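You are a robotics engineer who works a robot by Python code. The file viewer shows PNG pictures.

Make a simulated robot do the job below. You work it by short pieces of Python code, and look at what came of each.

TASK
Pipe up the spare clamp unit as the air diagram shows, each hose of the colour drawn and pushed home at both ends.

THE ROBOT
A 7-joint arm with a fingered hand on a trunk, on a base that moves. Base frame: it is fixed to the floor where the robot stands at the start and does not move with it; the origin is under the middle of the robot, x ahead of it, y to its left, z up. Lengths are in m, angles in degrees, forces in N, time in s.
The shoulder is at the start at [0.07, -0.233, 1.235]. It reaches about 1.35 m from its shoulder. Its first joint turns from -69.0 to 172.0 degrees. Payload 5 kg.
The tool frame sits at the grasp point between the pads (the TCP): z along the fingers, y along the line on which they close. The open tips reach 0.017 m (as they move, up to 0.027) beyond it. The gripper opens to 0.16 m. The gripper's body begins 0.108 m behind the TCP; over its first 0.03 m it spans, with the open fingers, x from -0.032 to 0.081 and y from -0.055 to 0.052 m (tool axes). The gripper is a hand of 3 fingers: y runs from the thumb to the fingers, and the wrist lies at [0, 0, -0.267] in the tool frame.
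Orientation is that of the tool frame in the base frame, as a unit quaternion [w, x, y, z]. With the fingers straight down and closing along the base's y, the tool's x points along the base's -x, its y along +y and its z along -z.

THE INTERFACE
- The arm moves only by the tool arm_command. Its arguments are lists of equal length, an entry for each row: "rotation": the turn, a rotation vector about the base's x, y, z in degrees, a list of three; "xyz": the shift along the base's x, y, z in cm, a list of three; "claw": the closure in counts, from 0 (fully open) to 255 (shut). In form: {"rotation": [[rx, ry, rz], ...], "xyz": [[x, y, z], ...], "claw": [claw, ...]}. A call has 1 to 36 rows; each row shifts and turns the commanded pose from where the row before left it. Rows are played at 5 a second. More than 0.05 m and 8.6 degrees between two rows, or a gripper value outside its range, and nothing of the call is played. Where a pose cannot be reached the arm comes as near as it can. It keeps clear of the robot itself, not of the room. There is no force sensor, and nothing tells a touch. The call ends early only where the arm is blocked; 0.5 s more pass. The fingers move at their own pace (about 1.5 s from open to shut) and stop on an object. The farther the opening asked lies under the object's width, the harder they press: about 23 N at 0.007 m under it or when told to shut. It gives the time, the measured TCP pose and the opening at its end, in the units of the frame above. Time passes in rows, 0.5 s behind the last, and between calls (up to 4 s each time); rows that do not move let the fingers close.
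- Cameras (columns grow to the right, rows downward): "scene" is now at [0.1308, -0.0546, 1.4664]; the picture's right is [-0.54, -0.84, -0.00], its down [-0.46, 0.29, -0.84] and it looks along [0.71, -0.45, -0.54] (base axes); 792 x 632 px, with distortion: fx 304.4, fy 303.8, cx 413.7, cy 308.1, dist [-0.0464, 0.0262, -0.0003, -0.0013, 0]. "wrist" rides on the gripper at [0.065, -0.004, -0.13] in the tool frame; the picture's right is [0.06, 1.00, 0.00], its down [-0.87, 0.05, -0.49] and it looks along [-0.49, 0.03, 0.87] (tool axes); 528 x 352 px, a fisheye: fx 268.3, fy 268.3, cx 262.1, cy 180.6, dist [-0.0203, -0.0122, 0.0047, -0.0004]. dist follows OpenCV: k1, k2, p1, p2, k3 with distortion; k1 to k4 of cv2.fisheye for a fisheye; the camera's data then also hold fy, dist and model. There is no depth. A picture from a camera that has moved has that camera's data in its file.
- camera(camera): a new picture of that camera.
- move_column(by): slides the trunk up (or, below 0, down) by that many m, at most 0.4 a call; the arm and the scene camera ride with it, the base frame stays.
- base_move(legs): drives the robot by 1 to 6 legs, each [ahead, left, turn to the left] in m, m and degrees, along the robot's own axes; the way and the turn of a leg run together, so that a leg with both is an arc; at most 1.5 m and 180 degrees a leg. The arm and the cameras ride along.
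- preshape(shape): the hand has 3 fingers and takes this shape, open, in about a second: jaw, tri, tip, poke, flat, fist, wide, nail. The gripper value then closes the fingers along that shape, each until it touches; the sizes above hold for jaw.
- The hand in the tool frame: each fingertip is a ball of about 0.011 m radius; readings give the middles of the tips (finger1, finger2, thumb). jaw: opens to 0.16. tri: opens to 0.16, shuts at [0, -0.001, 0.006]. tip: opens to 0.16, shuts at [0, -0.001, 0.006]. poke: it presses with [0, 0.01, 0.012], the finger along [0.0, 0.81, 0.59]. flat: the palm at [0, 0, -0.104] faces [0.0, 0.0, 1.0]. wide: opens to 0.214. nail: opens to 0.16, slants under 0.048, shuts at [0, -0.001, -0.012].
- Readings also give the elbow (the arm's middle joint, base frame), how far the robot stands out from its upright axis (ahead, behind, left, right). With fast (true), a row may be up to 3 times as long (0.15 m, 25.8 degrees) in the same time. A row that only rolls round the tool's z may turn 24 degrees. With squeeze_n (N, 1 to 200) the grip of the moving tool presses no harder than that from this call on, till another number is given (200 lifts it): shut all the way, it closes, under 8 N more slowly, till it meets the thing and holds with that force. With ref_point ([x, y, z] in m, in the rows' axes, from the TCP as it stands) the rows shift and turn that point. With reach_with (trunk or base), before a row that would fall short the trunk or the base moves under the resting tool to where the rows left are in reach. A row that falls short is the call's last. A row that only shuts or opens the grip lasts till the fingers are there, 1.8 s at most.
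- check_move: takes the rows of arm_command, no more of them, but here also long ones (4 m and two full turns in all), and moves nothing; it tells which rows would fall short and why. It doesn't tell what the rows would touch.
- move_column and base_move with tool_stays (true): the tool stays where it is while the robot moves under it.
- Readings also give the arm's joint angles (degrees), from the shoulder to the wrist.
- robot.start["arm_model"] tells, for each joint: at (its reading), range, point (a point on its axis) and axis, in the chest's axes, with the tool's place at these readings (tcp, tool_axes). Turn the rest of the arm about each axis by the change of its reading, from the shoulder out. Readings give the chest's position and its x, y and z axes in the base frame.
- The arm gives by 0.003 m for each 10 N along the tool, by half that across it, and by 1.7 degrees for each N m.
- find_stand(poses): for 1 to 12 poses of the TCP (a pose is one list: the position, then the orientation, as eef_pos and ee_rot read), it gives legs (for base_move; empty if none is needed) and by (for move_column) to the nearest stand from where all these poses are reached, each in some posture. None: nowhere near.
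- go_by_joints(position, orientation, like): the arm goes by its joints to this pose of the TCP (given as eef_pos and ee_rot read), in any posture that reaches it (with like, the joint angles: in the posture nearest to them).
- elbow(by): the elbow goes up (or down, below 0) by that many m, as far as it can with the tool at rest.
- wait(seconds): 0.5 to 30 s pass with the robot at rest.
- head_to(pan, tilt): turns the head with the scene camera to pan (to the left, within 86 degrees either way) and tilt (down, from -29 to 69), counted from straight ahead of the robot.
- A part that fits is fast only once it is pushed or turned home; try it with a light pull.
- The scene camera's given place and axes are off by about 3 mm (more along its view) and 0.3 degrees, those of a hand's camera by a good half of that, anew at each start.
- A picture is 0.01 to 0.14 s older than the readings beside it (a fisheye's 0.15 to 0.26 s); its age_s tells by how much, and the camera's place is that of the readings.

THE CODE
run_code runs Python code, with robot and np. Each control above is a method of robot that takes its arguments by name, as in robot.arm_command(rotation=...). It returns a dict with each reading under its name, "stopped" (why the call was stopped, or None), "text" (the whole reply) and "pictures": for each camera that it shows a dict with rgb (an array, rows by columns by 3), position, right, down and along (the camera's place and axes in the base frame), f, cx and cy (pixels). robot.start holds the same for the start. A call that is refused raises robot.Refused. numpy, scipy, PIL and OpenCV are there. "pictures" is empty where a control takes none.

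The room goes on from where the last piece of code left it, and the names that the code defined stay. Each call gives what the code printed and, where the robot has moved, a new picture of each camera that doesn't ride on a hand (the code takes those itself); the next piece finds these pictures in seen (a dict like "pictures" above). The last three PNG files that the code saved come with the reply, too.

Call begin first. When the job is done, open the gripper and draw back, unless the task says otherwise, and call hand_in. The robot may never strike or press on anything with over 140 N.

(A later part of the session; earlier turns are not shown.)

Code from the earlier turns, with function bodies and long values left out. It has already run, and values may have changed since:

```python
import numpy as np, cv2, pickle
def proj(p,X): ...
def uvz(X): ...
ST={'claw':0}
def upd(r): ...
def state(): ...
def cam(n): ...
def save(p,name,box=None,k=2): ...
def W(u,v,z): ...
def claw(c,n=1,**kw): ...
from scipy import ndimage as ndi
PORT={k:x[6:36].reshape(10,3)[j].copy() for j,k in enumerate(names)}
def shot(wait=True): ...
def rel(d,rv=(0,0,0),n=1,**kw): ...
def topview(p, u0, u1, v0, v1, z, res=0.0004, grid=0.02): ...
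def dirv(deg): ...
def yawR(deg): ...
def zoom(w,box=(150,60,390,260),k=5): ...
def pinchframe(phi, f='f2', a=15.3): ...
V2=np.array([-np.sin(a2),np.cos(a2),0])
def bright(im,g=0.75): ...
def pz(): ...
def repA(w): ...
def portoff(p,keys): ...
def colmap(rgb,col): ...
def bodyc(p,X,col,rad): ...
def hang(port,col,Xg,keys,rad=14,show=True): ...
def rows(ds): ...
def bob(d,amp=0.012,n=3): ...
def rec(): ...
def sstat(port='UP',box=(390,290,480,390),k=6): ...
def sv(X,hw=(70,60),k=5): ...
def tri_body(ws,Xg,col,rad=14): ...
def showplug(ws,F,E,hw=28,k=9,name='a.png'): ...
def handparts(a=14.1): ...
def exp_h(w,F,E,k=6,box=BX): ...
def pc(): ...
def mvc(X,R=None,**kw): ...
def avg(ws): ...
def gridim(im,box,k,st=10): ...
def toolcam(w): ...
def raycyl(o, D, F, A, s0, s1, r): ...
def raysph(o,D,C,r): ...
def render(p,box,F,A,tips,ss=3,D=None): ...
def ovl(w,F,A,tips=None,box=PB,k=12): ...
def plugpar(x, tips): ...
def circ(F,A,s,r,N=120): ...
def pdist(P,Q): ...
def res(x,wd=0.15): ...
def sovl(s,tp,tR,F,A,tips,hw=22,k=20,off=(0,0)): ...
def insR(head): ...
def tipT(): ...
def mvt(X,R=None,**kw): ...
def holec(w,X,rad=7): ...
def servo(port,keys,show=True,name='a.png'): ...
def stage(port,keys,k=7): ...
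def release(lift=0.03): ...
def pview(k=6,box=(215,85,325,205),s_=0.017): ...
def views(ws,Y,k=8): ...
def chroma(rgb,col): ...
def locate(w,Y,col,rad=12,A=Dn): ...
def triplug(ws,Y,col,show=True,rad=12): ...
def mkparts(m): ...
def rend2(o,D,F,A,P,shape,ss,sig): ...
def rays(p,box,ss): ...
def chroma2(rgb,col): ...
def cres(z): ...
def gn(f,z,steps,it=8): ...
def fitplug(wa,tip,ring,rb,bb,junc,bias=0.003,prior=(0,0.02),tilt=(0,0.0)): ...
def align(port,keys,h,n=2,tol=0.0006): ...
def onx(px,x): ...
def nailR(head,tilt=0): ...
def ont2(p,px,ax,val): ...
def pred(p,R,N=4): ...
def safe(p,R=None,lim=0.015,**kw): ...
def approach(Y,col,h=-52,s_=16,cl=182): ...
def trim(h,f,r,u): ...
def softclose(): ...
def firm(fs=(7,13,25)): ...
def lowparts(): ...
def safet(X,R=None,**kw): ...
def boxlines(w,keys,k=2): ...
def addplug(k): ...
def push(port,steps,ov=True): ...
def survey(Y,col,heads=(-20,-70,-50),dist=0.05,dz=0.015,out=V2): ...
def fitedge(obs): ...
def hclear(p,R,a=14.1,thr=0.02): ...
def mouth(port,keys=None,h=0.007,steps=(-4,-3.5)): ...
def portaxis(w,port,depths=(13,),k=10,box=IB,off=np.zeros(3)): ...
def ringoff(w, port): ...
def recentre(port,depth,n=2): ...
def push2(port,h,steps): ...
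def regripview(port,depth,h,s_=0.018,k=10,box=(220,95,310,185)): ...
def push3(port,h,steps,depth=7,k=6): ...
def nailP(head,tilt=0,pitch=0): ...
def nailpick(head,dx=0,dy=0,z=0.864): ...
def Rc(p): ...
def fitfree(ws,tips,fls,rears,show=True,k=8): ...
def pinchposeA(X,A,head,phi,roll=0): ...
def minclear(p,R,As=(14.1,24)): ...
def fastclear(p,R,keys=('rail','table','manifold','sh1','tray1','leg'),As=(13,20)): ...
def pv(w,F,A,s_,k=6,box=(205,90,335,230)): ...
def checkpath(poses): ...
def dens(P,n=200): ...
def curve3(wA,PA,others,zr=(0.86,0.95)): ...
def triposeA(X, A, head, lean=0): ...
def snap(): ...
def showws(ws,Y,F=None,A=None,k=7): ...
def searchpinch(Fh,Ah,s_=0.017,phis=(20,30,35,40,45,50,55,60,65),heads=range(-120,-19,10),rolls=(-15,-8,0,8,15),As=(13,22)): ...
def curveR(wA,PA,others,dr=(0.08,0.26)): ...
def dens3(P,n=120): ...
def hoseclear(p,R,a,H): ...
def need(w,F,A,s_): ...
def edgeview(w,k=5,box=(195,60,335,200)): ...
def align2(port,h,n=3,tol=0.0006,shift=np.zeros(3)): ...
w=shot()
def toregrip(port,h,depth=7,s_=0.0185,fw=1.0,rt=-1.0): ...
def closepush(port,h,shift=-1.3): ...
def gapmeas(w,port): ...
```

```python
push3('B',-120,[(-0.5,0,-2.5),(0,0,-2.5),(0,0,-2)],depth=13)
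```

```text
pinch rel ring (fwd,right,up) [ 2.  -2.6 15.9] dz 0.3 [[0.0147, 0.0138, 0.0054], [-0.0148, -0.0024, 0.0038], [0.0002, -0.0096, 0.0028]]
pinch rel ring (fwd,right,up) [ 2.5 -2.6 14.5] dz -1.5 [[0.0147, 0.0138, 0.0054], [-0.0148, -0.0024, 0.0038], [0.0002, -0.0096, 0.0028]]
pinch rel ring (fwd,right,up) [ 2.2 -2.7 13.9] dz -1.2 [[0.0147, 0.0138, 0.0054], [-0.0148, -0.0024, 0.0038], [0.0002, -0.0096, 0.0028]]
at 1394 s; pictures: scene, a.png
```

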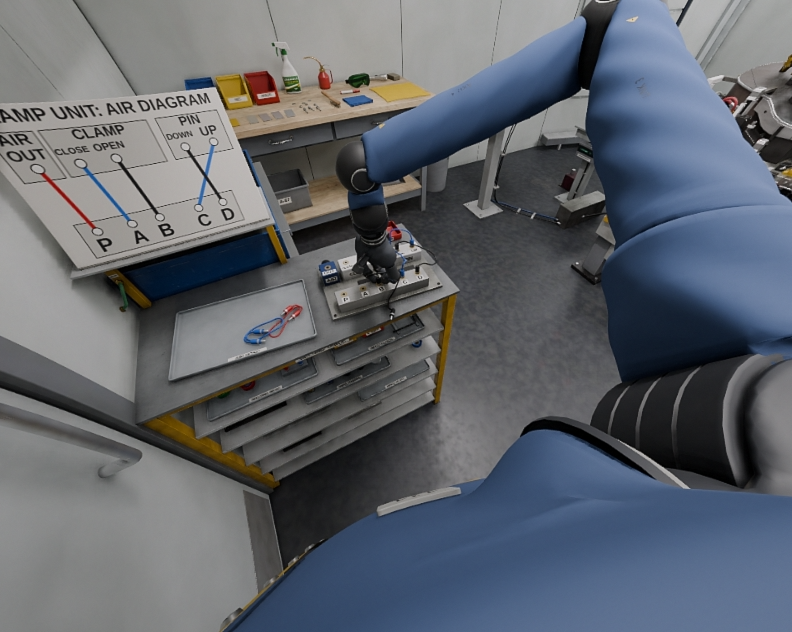

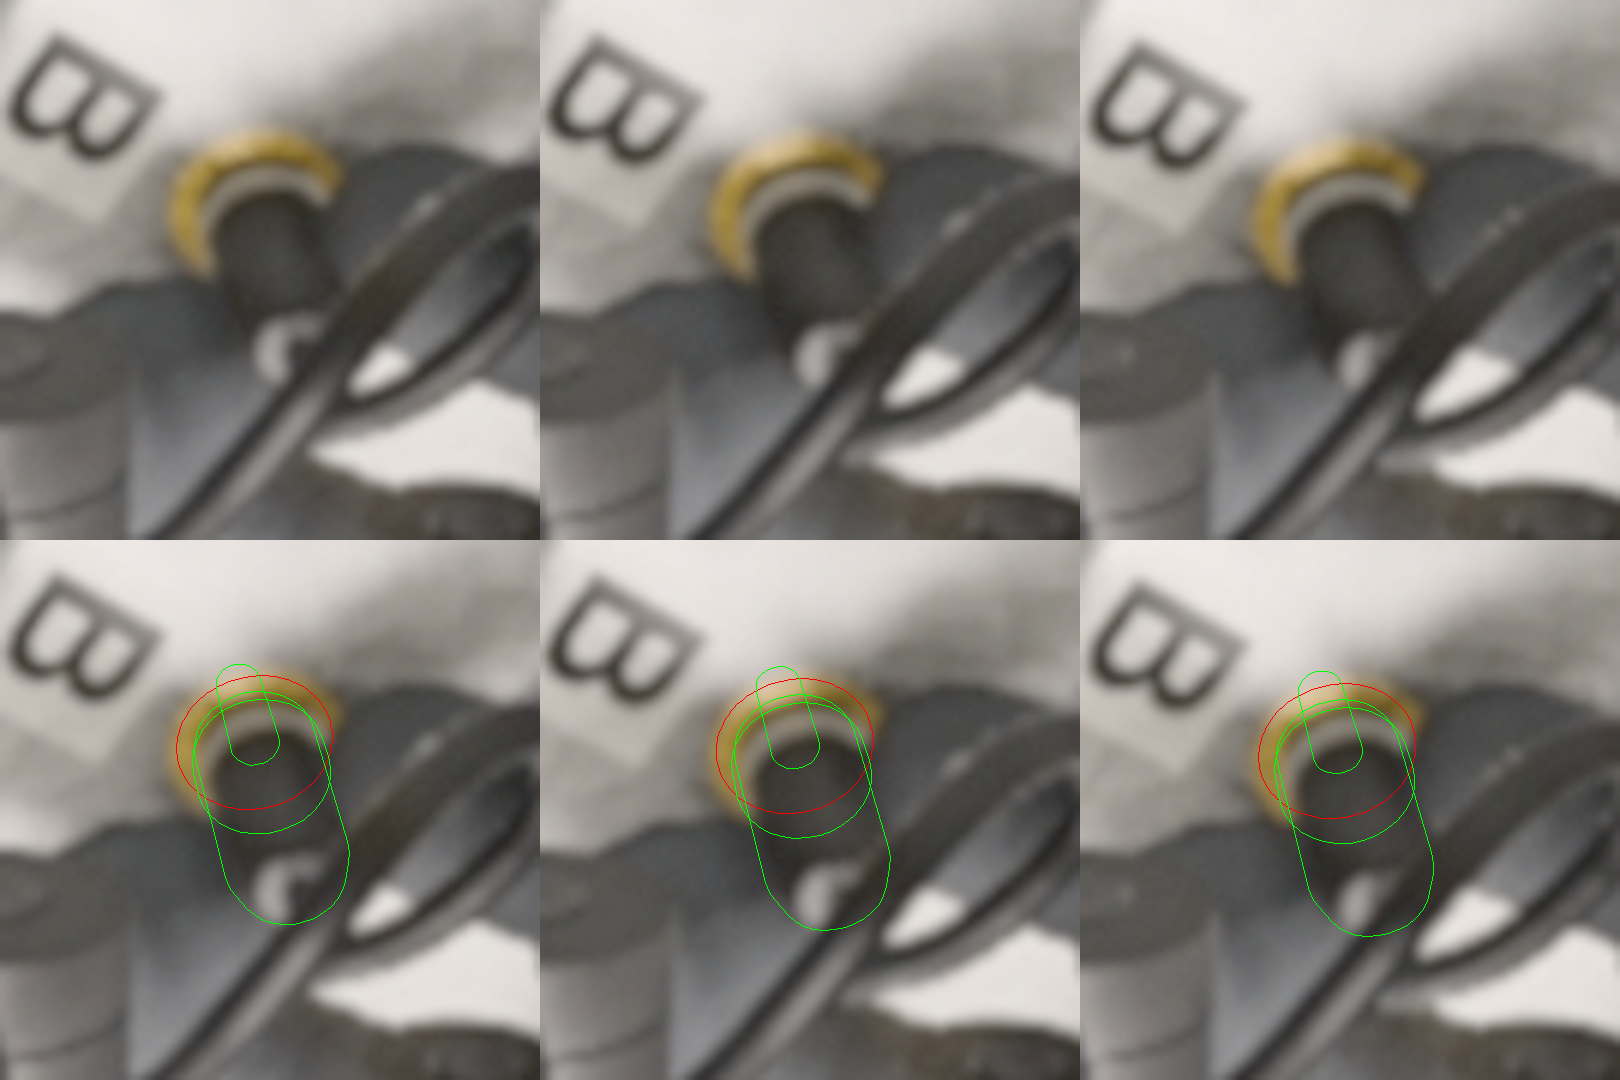

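```python
push3('B',-120,[(0,0,10),(0,0,3),(0,0,-9)],depth=13)
```

```text
pinch rel ring (fwd,right,up) [ 2.3 -2.9 15. ] dz 0.1 [[0.0152, 0.014, 0.0071], [-0.0148, -0.0024, 0.0038], [0.0002, -0.0096, 0.0028]]
pinch rel ring (fwd,right,up) [ 2.4 -3.3 15.2] dz 2.6 [[0.0152, 0.014, 0.0071], [-0.0148, -0.0024, 0.0038], [-0.0004, -0.0109, 0.0034]]
pinch rel ring (fwd,right,up) [ 1.8 -2.5 14. ] dz -2.8 [[0.0152, 0.014, 0.0071], [-0.0148, -0.0024, 0.0038], [-0.0001, -0.0097, 0.0034]]
at 1398 s; pictures: scene, a.png
```

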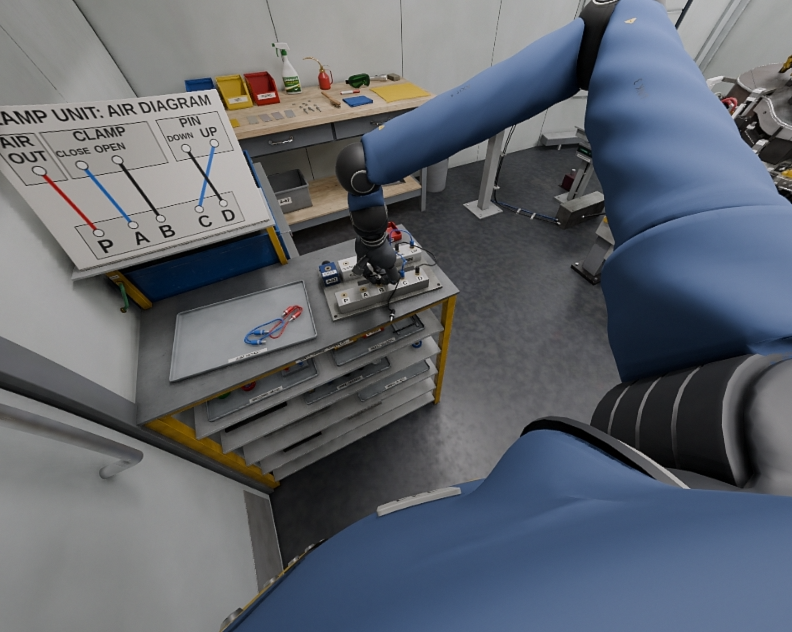

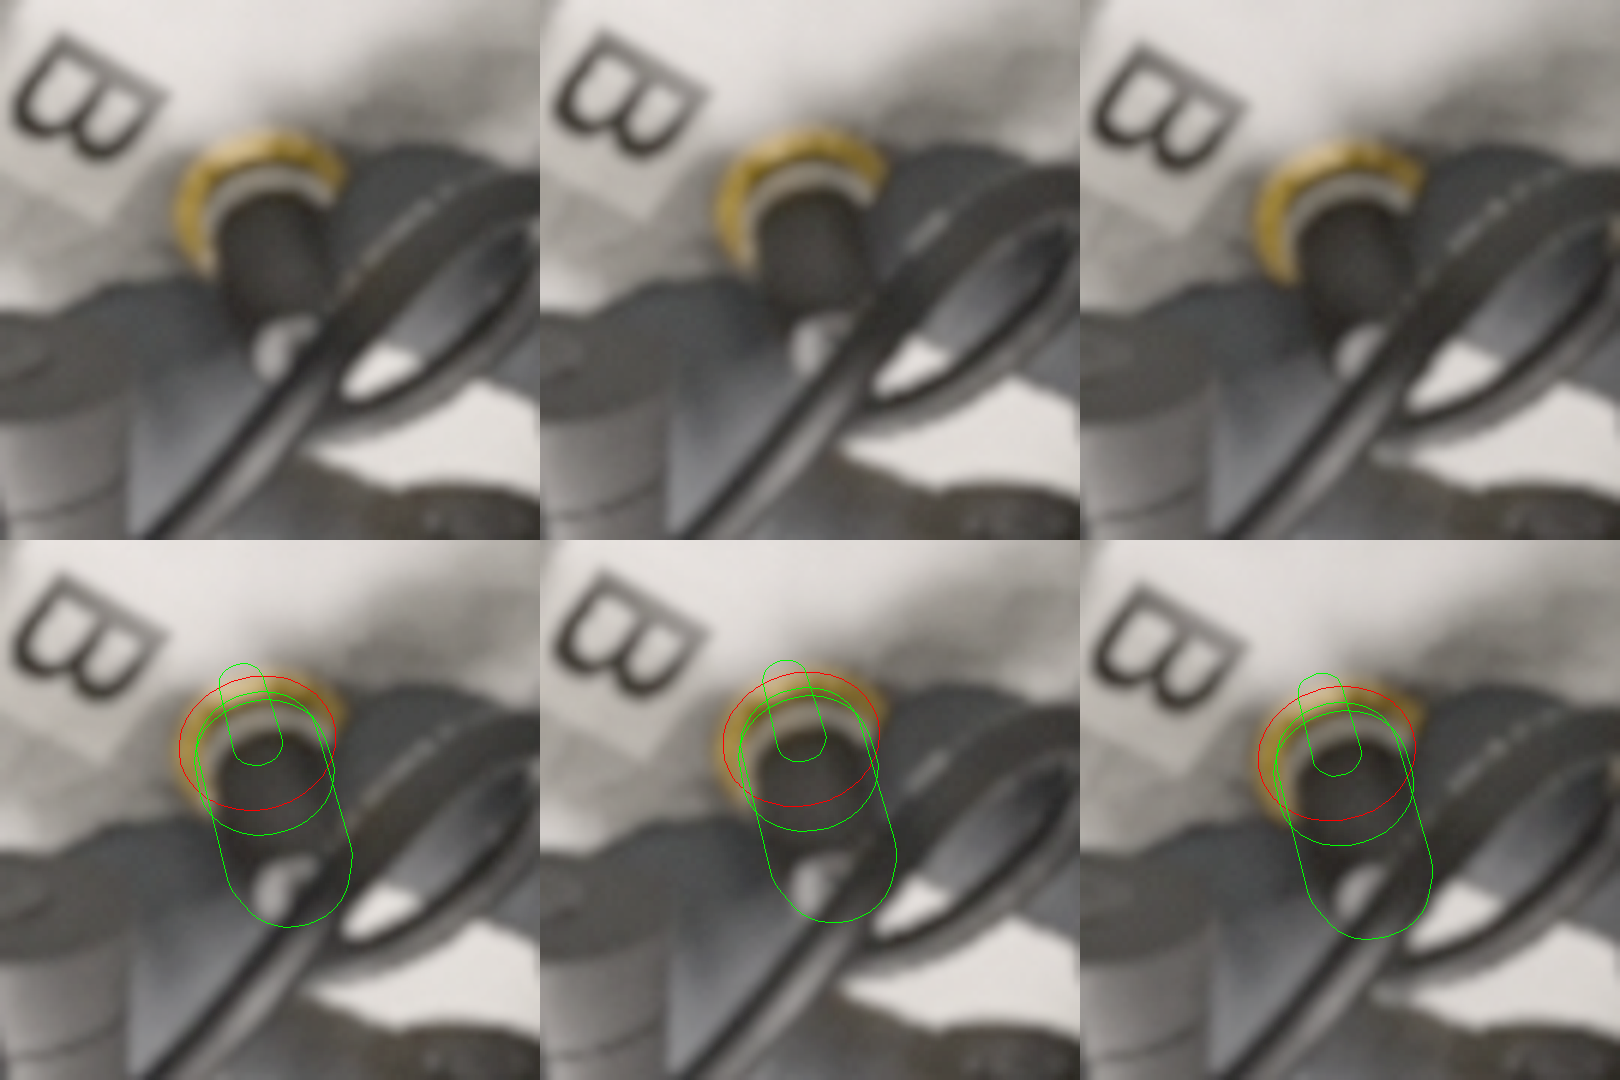

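```python
release(lift=0.012); claw(170); addplug('B'); w1=shot()
rel([0,0,0.03]+dirv(-120)*-0.008,n=4); w2=shot()
rel([0,0,0.04]+dirv(-120)*-0.01,n=4); w3=shot()
save(w1['rgb'],'a.png',k=1.5); save(w2['rgb'],'b.png',k=1.5); save(w3['rgb'],'c.png',k=2)
```

```text
claw 170 w 0.0534 [[0.015, 0.0371, 0.0059], [-0.0153, 0.0372, 0.0073], [-0.0002, -0.0392, 0.0053]]
at 1405 s; pictures: scene, a.png, b.png, c.png
```

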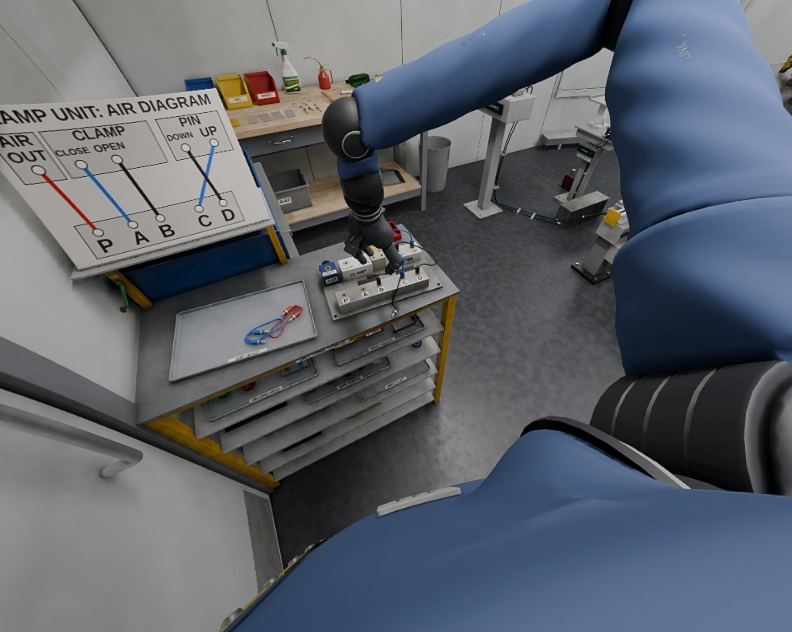

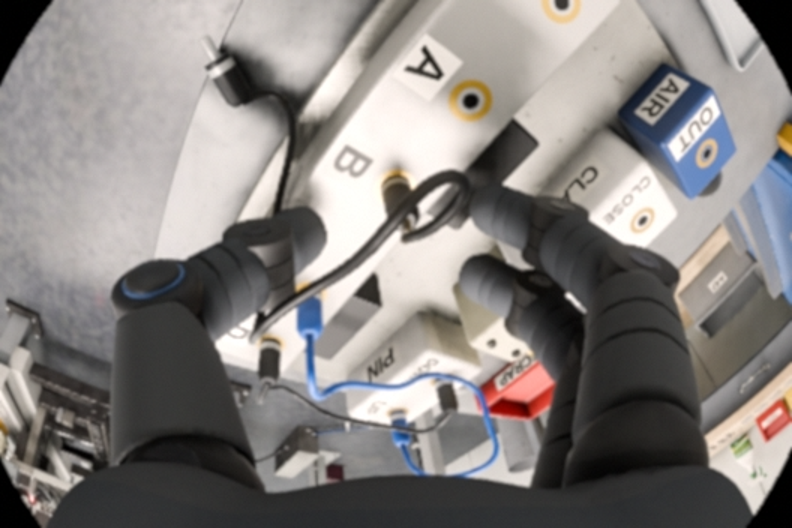

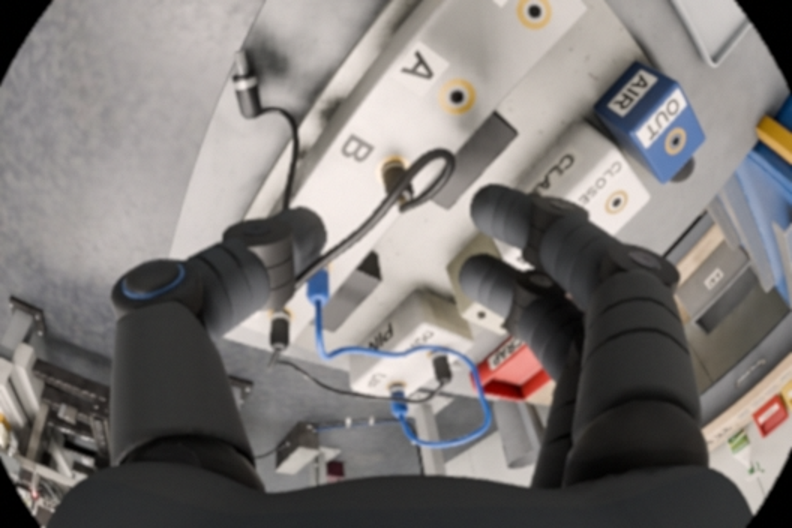

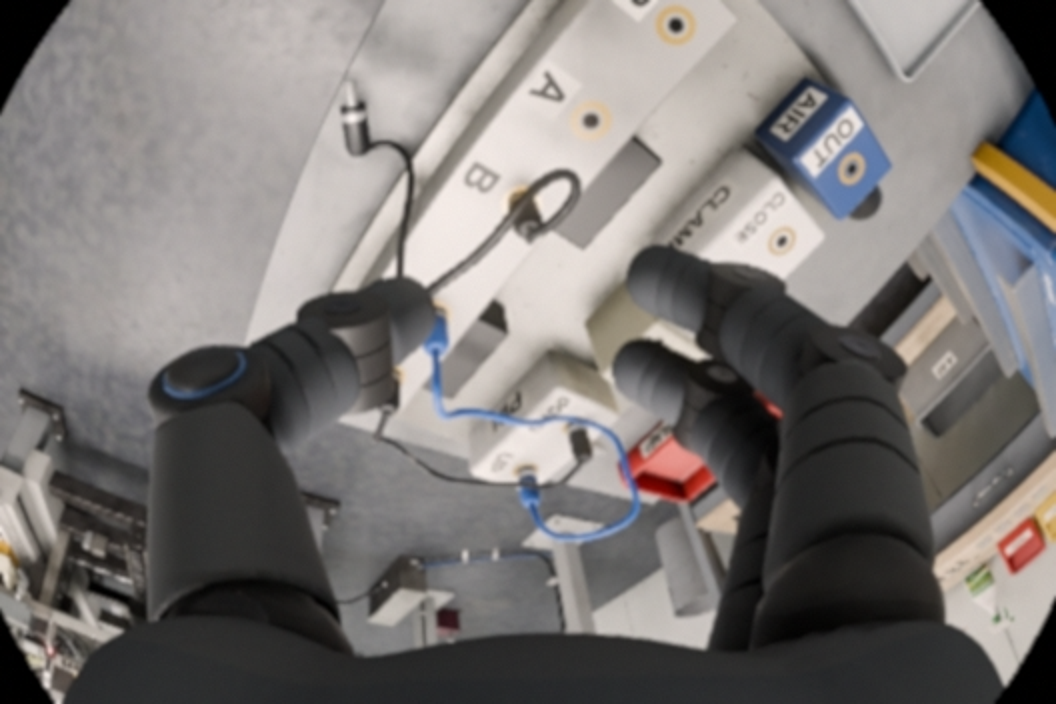

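```python
rel([0,0,0.04]+V2*0.02,n=4)
PHI=45; c,e,l,n=pinchframe(PHI,'f1')
p_,R_=triposeA(W(0.70,0.02,0.96),-np.cos(np.radians(48))*np.array([0,0,1.])+np.sin(np.radians(48))*V2,-90)
p0,R0_=W(0.72,0.02,1.03),yawR(0)
t_=checkpath([(p0,R0_),(p_,R_)]); print(t_,hclear(p_,R_,38,0.05),uvz(-R_[:,2]))
assert 'every' in t_
safe(p0,R0_); safe(p_,R_,step=0.015); w=avg([shot(),shot(),shot()]); save(w['rgb'],'b.png',k=2)
def seatview(w,ports,k=9,depth=13):
    ims=[]
    for pt in ports:
        q=proj(w,PORT[pt]+[0,0,0.012]).astype(int); box=(q[0]-22,q[1]-32,q[0]+22,q[1]+32); o=ringoff(w,pt)
        ims.append(np.vstack([bright(zoom(w,box,k),0.7),portaxis(w,pt,(depth,),k=k,box=box,off=o)]))
    return np.hstack(ims)
save(seatview(w,['D','C','B']),'a.png',k=1)
```

```text
would fall short: row 14 (row 14: joint 3, 4 at its end (1 is at the shoulder); short by 0.01 m and 7.0 degrees; the last pose is in reach with the trunk moved by 0.05 m; with reach_with the robot looks for a place from which the rows are in reach) {} [0.0629 0.6716 0.7383]
Traceback (most recent call last):
  File "code276", line 6, in <module>
    assert 'every' in t_
           ^^^^^^^^^^^^^
AssertionError
at 1406 s; pictures: scene
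```

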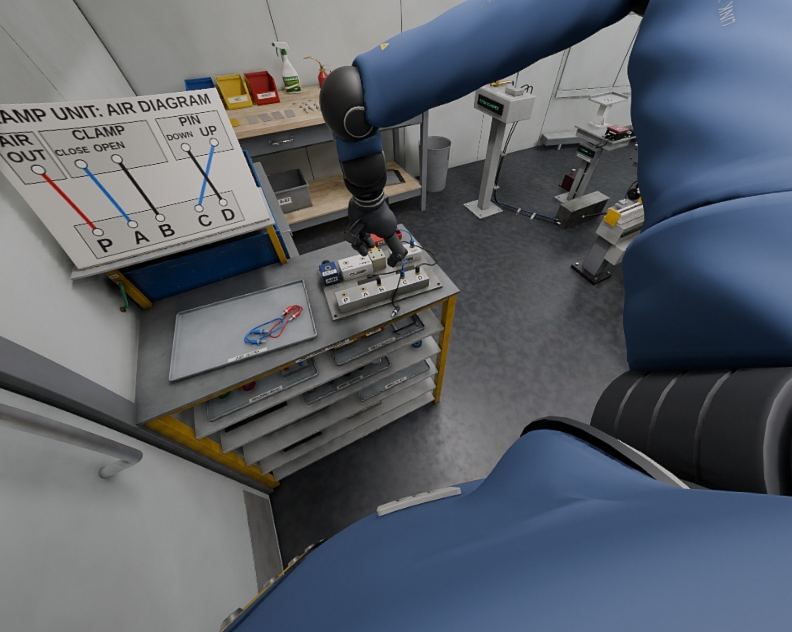

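```python
R2=yawR(0)
safe(W(0.76,-0.05,1.04),R2); wv1=shot()
safe(W(0.68,-0.05,1.04),R2); wv2=shot()
save(wv1['rgb'],'a.png',k=2); save(wv2['rgb'],'b.png',k=2)
save(np.hstack([topview(w_,0.66,0.80,-0.13,0.03,0.8685,res=0.00018,grid=0.01) for w_ in (wv1,wv2)]),'c.png',k=1)
```

```text
at [ 0.6878 -0.3254  1.0399] err mm [-1.  -0.3 -0.1] deg 0.0 w 0.0535 J [118.6, 35.8, -120.4, 117.2, -68.4, 14.4, 79.2]
at [ 0.6162 -0.2954  1.0402] err mm [1.8 0.3 0.2] deg 0.3 w 0.0535 J [120.6, 43.2, -123.1, 118.1, -70.0, 13.9, 72.3]
at 1410 s; pictures: scene, a.png, b.png, c.png
```

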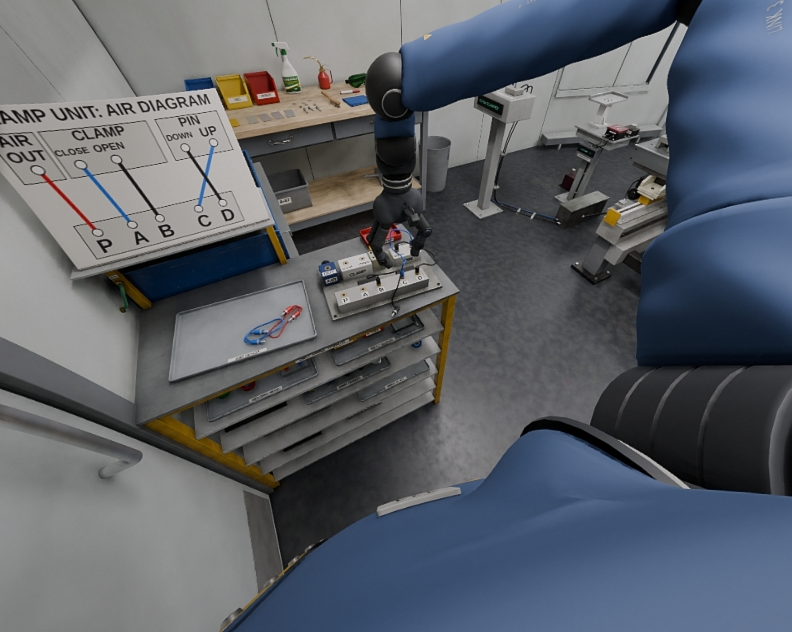

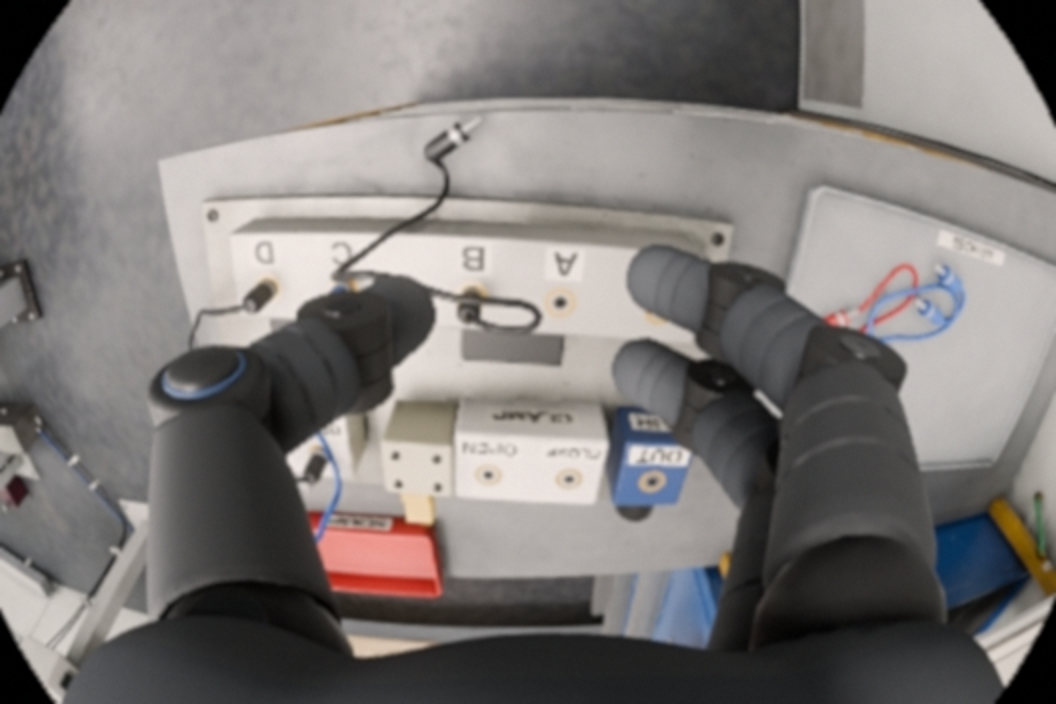

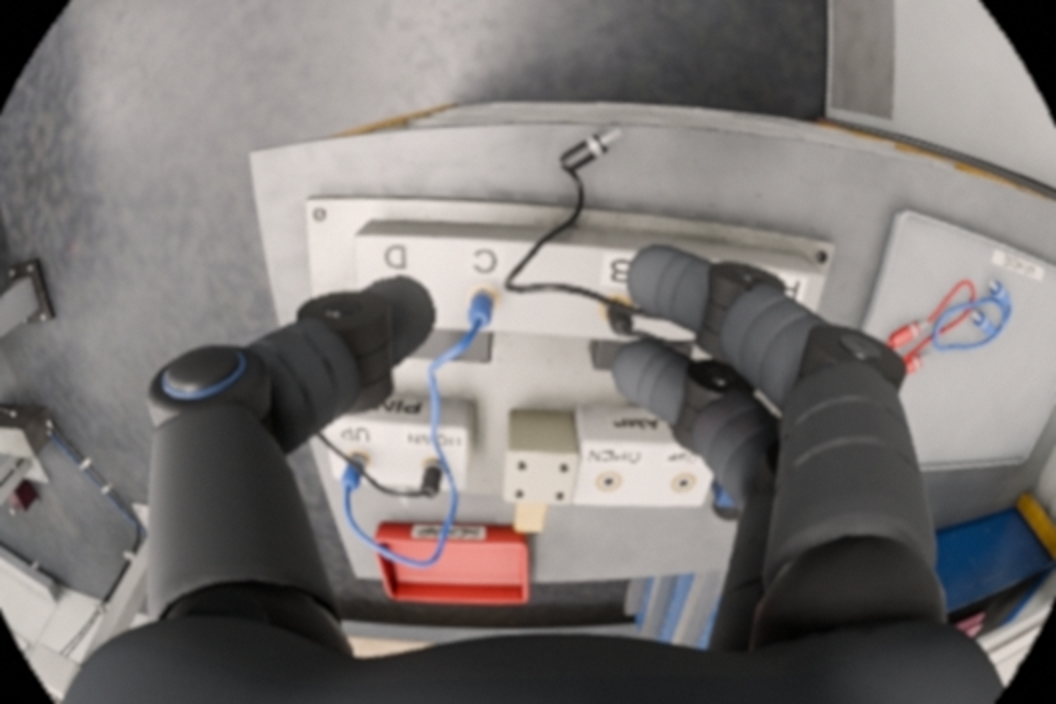

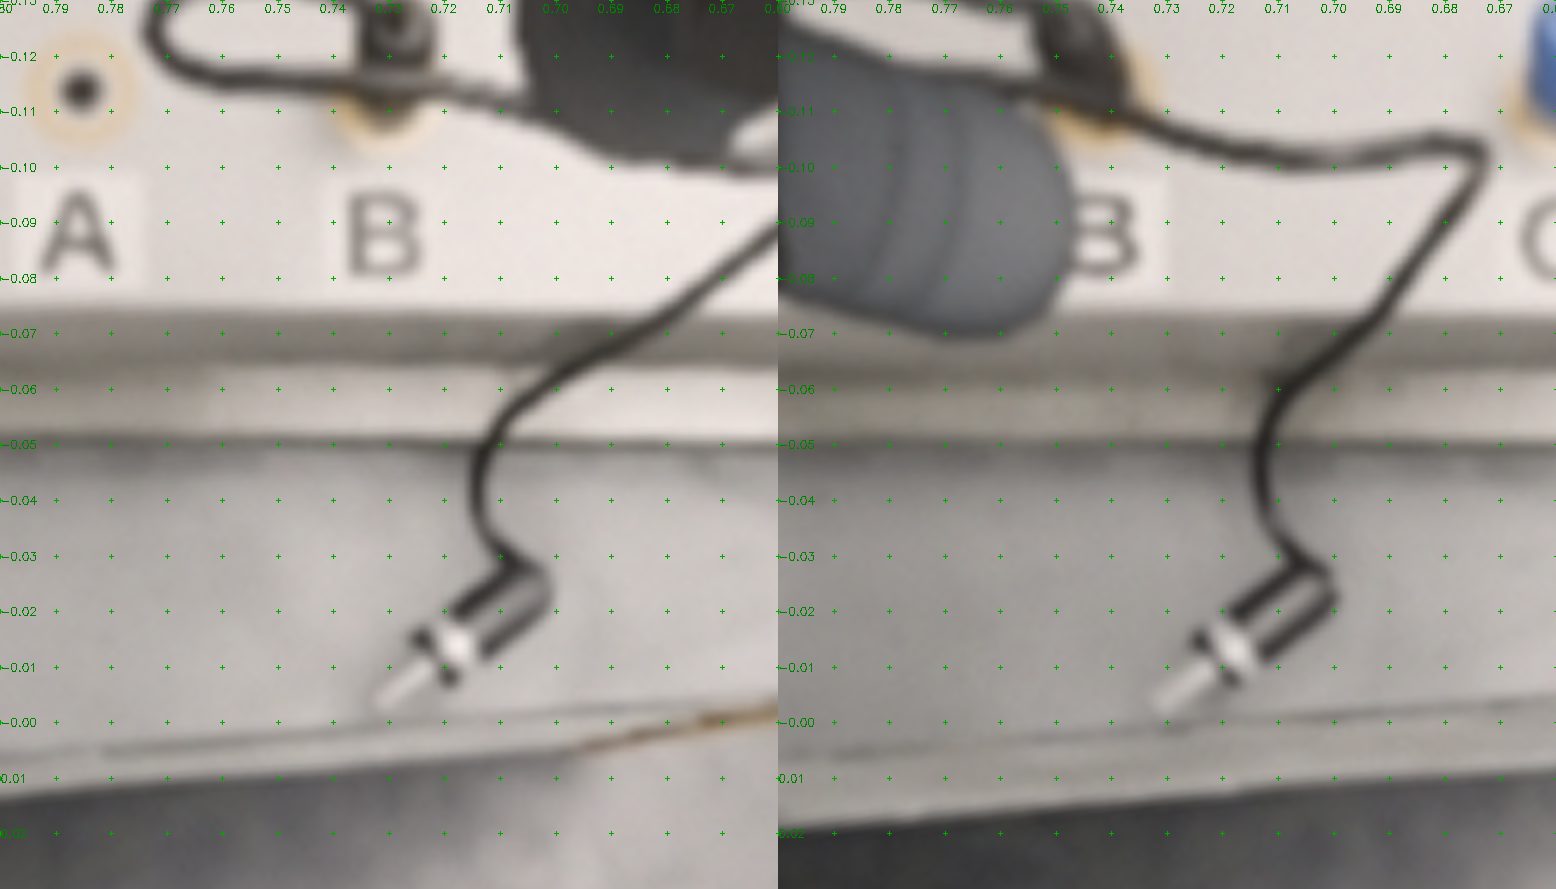

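```python
safe(W(0.76,-0.13,1.05),R2); wv3=shot()
safe(W(0.715,0.0,1.04),R2); wv4=shot()
ims=[]
for w_ in (wv1,wv3,wv4):
    q=proj(w_,W(0.72,-0.075,0.95)).astype(int); box=(q[0]-65,max(q[1]-70,0),q[0]+65,max(q[1]-70,0)+120); ims.append(gridim(zoom(w_,box,6),box,6))
save(np.hstack(ims[:2]),'a.png',k=1); save(ims[2],'b.png',k=1)
```

```text
at [ 0.6602 -0.3996  1.0492] err mm [ 0.7 -0.1 -0.8] deg 0.4 w 0.0535 J [117.7, 32.1, -121.4, 105.6, -69.1, 17.9, 71.7]
at [ 0.6651 -0.2616  1.0411] err mm [-0.1  0.4  1.1] deg 0.3 w 0.0535 J [120.6, 42.1, -121.1, 124.9, -69.7, 12.5, 80.2]
at 1414 s; pictures: scene, a.png, b.png
```

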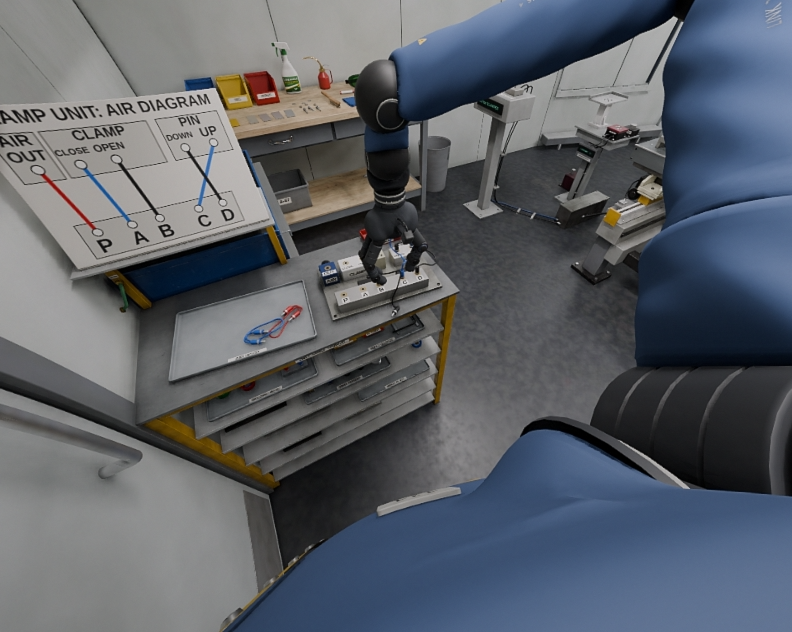

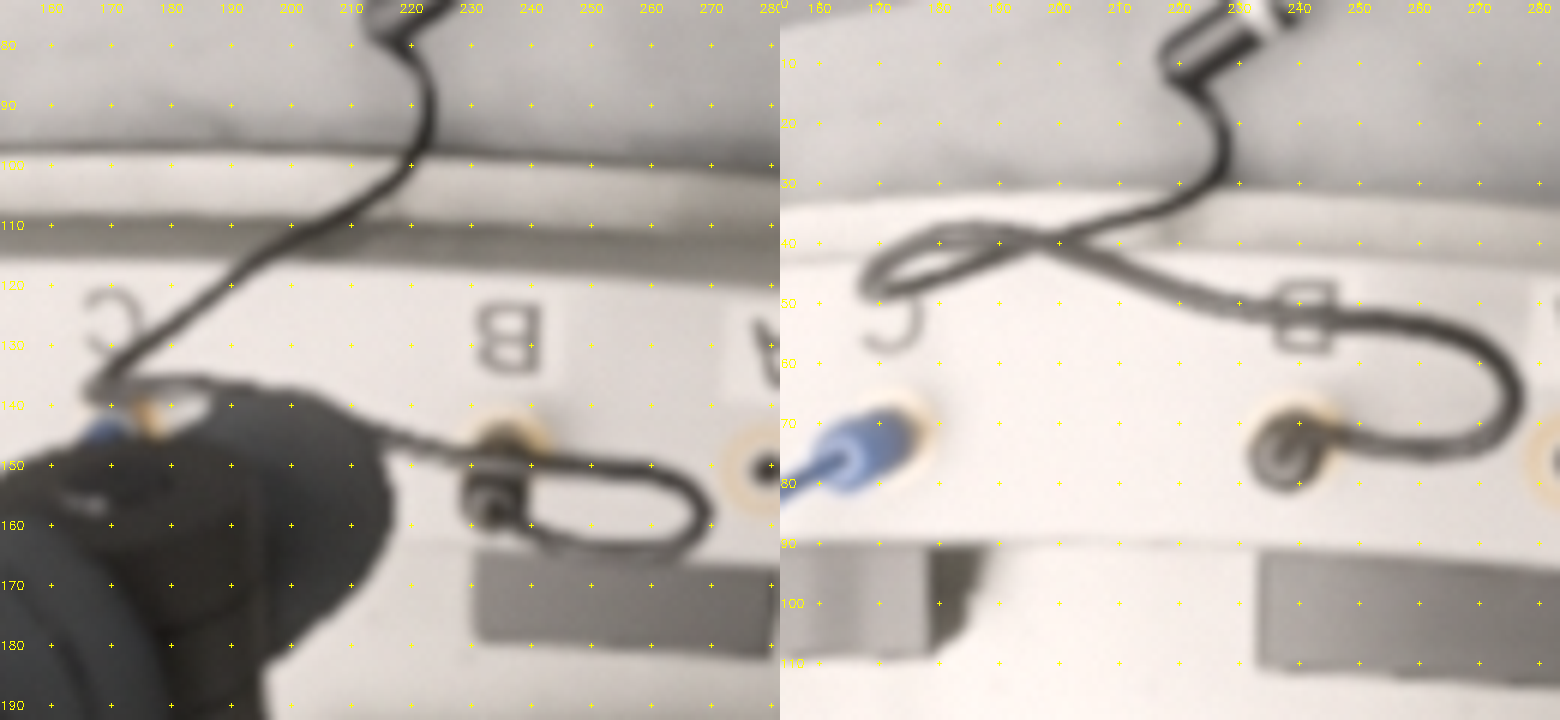

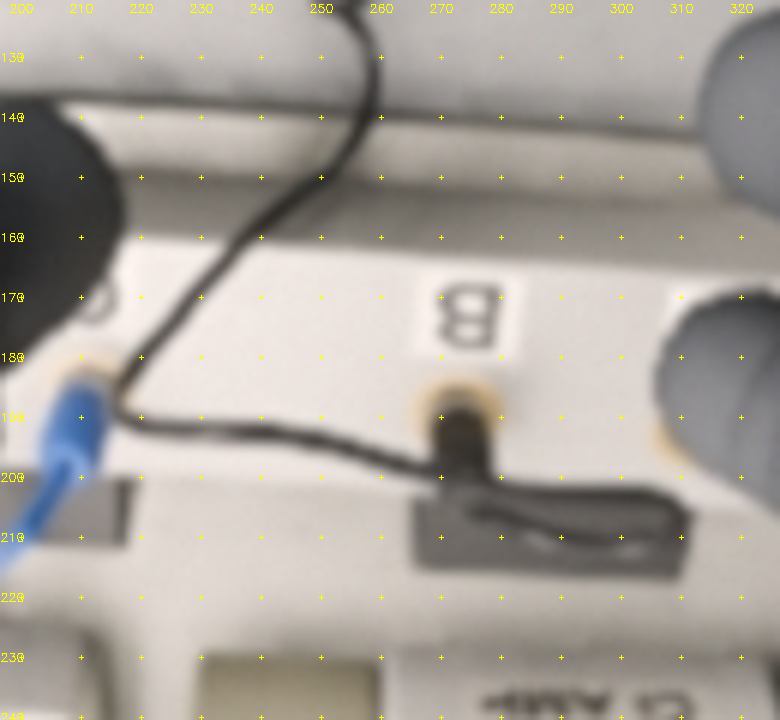

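```python
import inspect
state(); print(uvz(ST['p']),ST['r']['joint angles'])
P3=[(168,47),(178,39),(190,39),(205,43),(220,49),(240,52),(260,53),(272,58),(276,67)]
P4=[(216,188),(222,191.5),(240,192.5),(255,196),(272,200.5),(290,202.5),(305,203),(310,206)]
P1=[(167,137),(185,136.5),(200,138),(215,145),(235,149.5),(258,151),(269,157)]
for w_ in (wv1,wv3,wv4): print(uvz(w_['position']))
H2=curveR(wv4,P4,[(wv3,P3),(wv1,P1)],dr=(0.1,0.35))
w=shot(); s=cam('scene')
save(w,'a.png',k=2); save(s,'b.png',k=2)
save(np.hstack([wv1['rgb'],wv3['rgb'],wv4['rgb']]),'c.png',k=1)
```

```text
[0.7145 0.0002 1.0409] [120.6, 42.1, -121.1, 124.8, -69.7, 12.8, 80.1]
[0.7547 0.0151 1.175 ]
[ 0.757  -0.0645  1.1861]
[0.7108 0.0656 1.1771]
(216, 188) [ 0.6753 -0.0673  0.96  ] 1.7
(222, 191.5) [ 0.6825 -0.0644  0.9702] 2.4
(240, 192.5) [ 0.6993 -0.0609  0.9759] 1.4
(255, 196) [ 0.7128 -0.0647  0.9744] 2.3
(272, 200.5) [ 0.7286 -0.0704  0.9717] 1.3
(290, 202.5) [ 0.7457 -0.0723  0.9709] 0.7
(305, 203) [ 0.7608 -0.0747  0.9671] 0.6
(310, 206) [ 0.7671 -0.08    0.9642] 0.4
at 1415 s; pictures: scene, a.png, b.png, c.png
```

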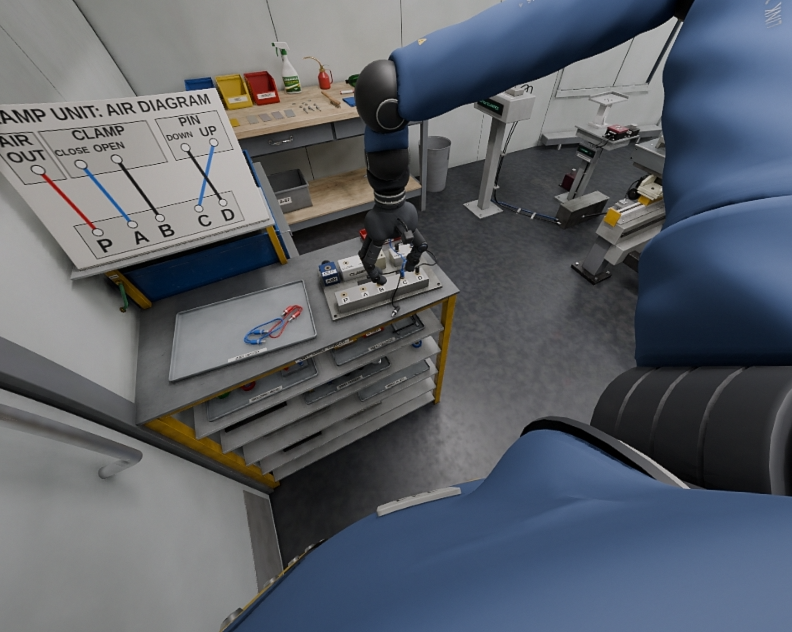

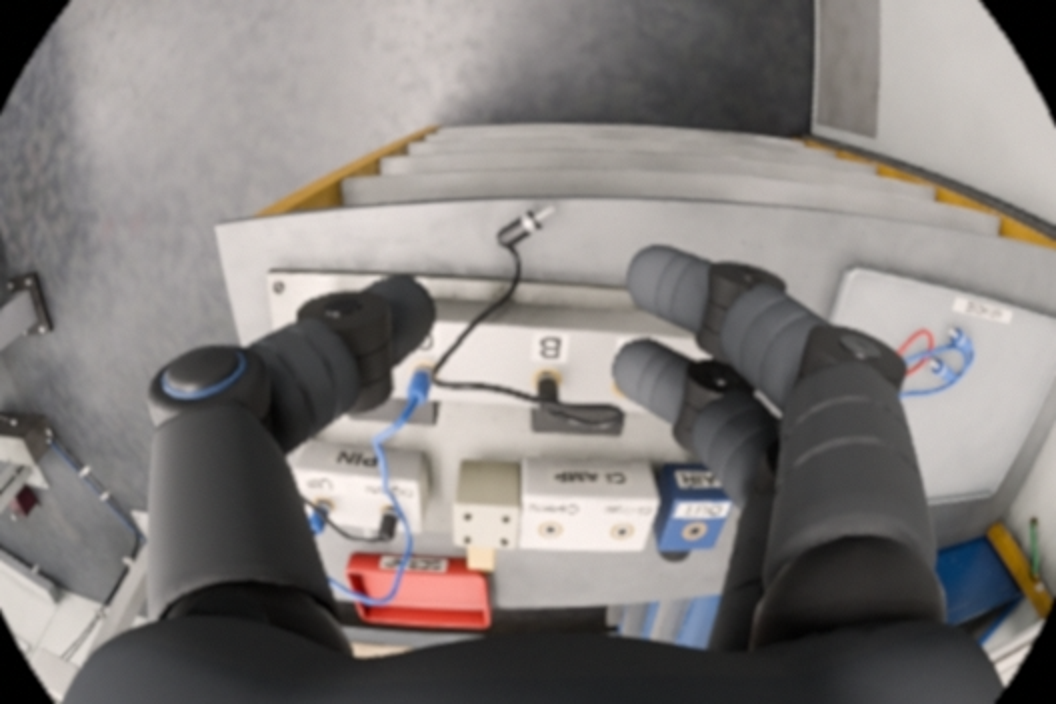

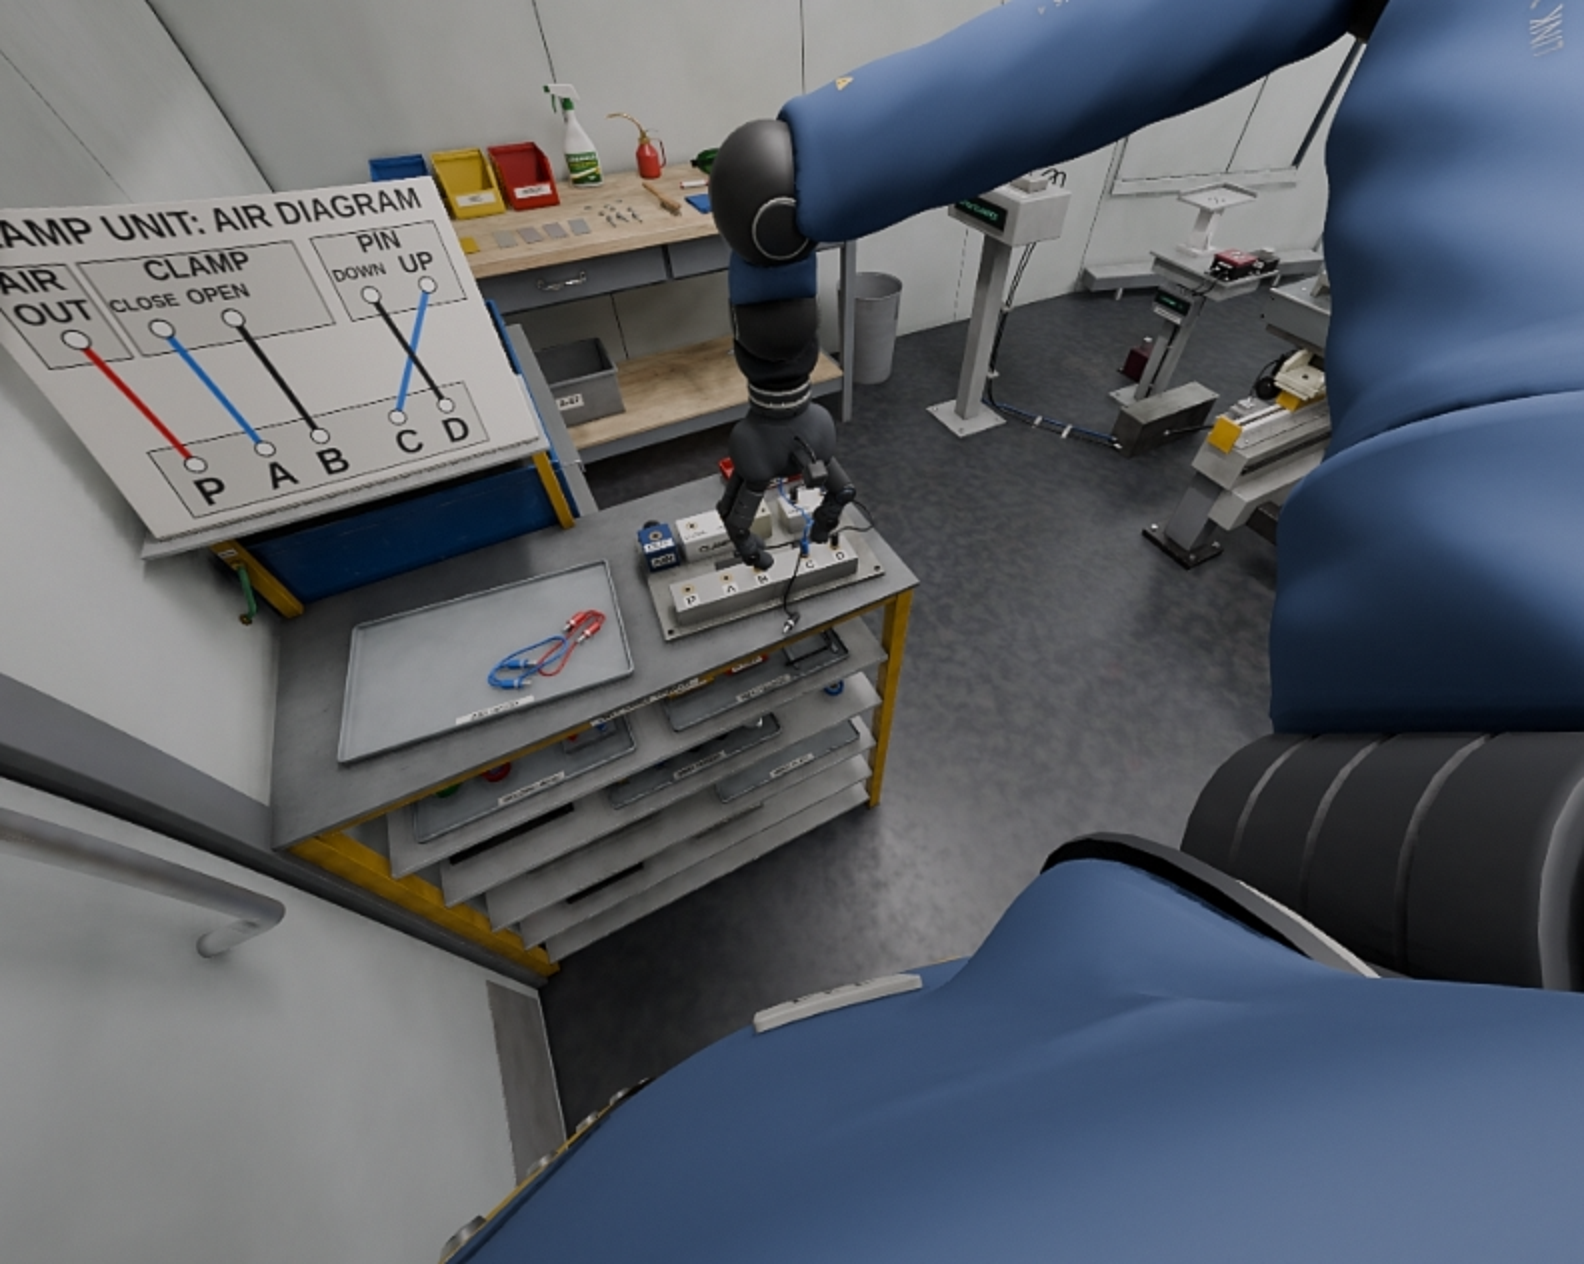

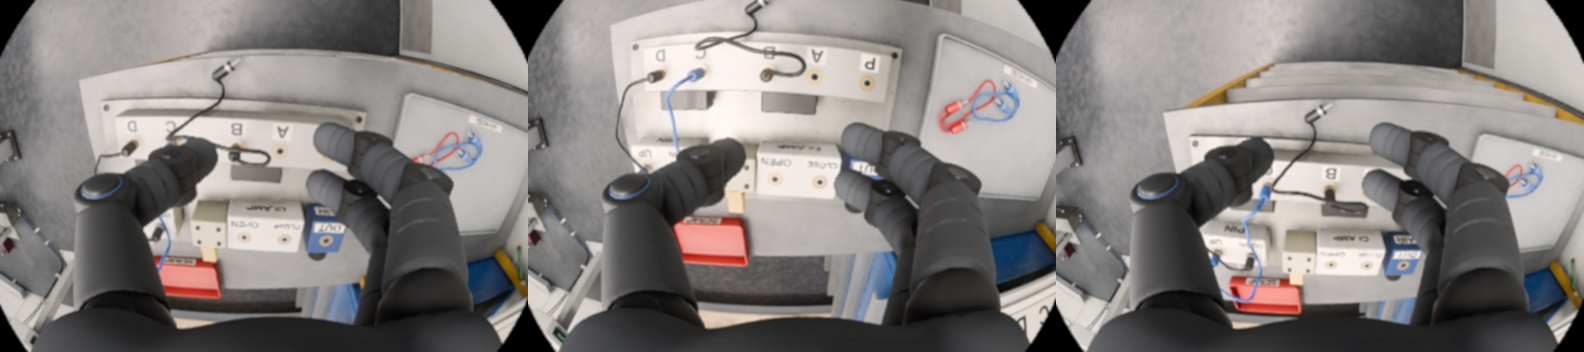

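```python
Xg=W(0.706,-0.0628,0.975)
Rg=yawR(86)
pg=Xg-Rg@np.array([0,-0.001,0.0055])
print(checkpath([(pg+[0,0,0.05],Rg),(pg,Rg),(pg+[0,0,0.03],Rg),(W(0.735,-0.03,1.0),yawR(40)),(W(0.745,0.0,0.965),yawR(0)),(W(0.745,0.012,0.93),yawR(0))]))
print(pred(pg+[0,0,0.05],Rg))
claw(200)
safe(pg+[0,0,0.05],Rg)
w=shot(); wv5=w
im=bright(zoom(w,(160,60,400,300),4)); 
q=(proj(w,dens3(H2))-(160,60)+.5)*4-.5
for x in q[::6]: cv2.circle(im,tuple(np.round(x).astype(int)),1,(0,255,0),-1)
save(im,'a.png',k=1)
```

```text
every row is in reach
({}, array([ 122.,   38., -128.,  116.,  -64.,   15.,  -12.]))
claw 200 w 0.0344 [[0.0153, 0.0281, 0.0076], [-0.0152, 0.0266, 0.0058], [0.0005, -0.0285, 0.004]]
at [ 0.633  -0.3152  1.0283] err mm [-1.3  1.1 -2.2] deg 0.3 w 0.0339 J [119.9, 40.0, -124.4, 116.3, -67.3, 13.9, -12.5]
at 1420 s; pictures: scene, a.png
```

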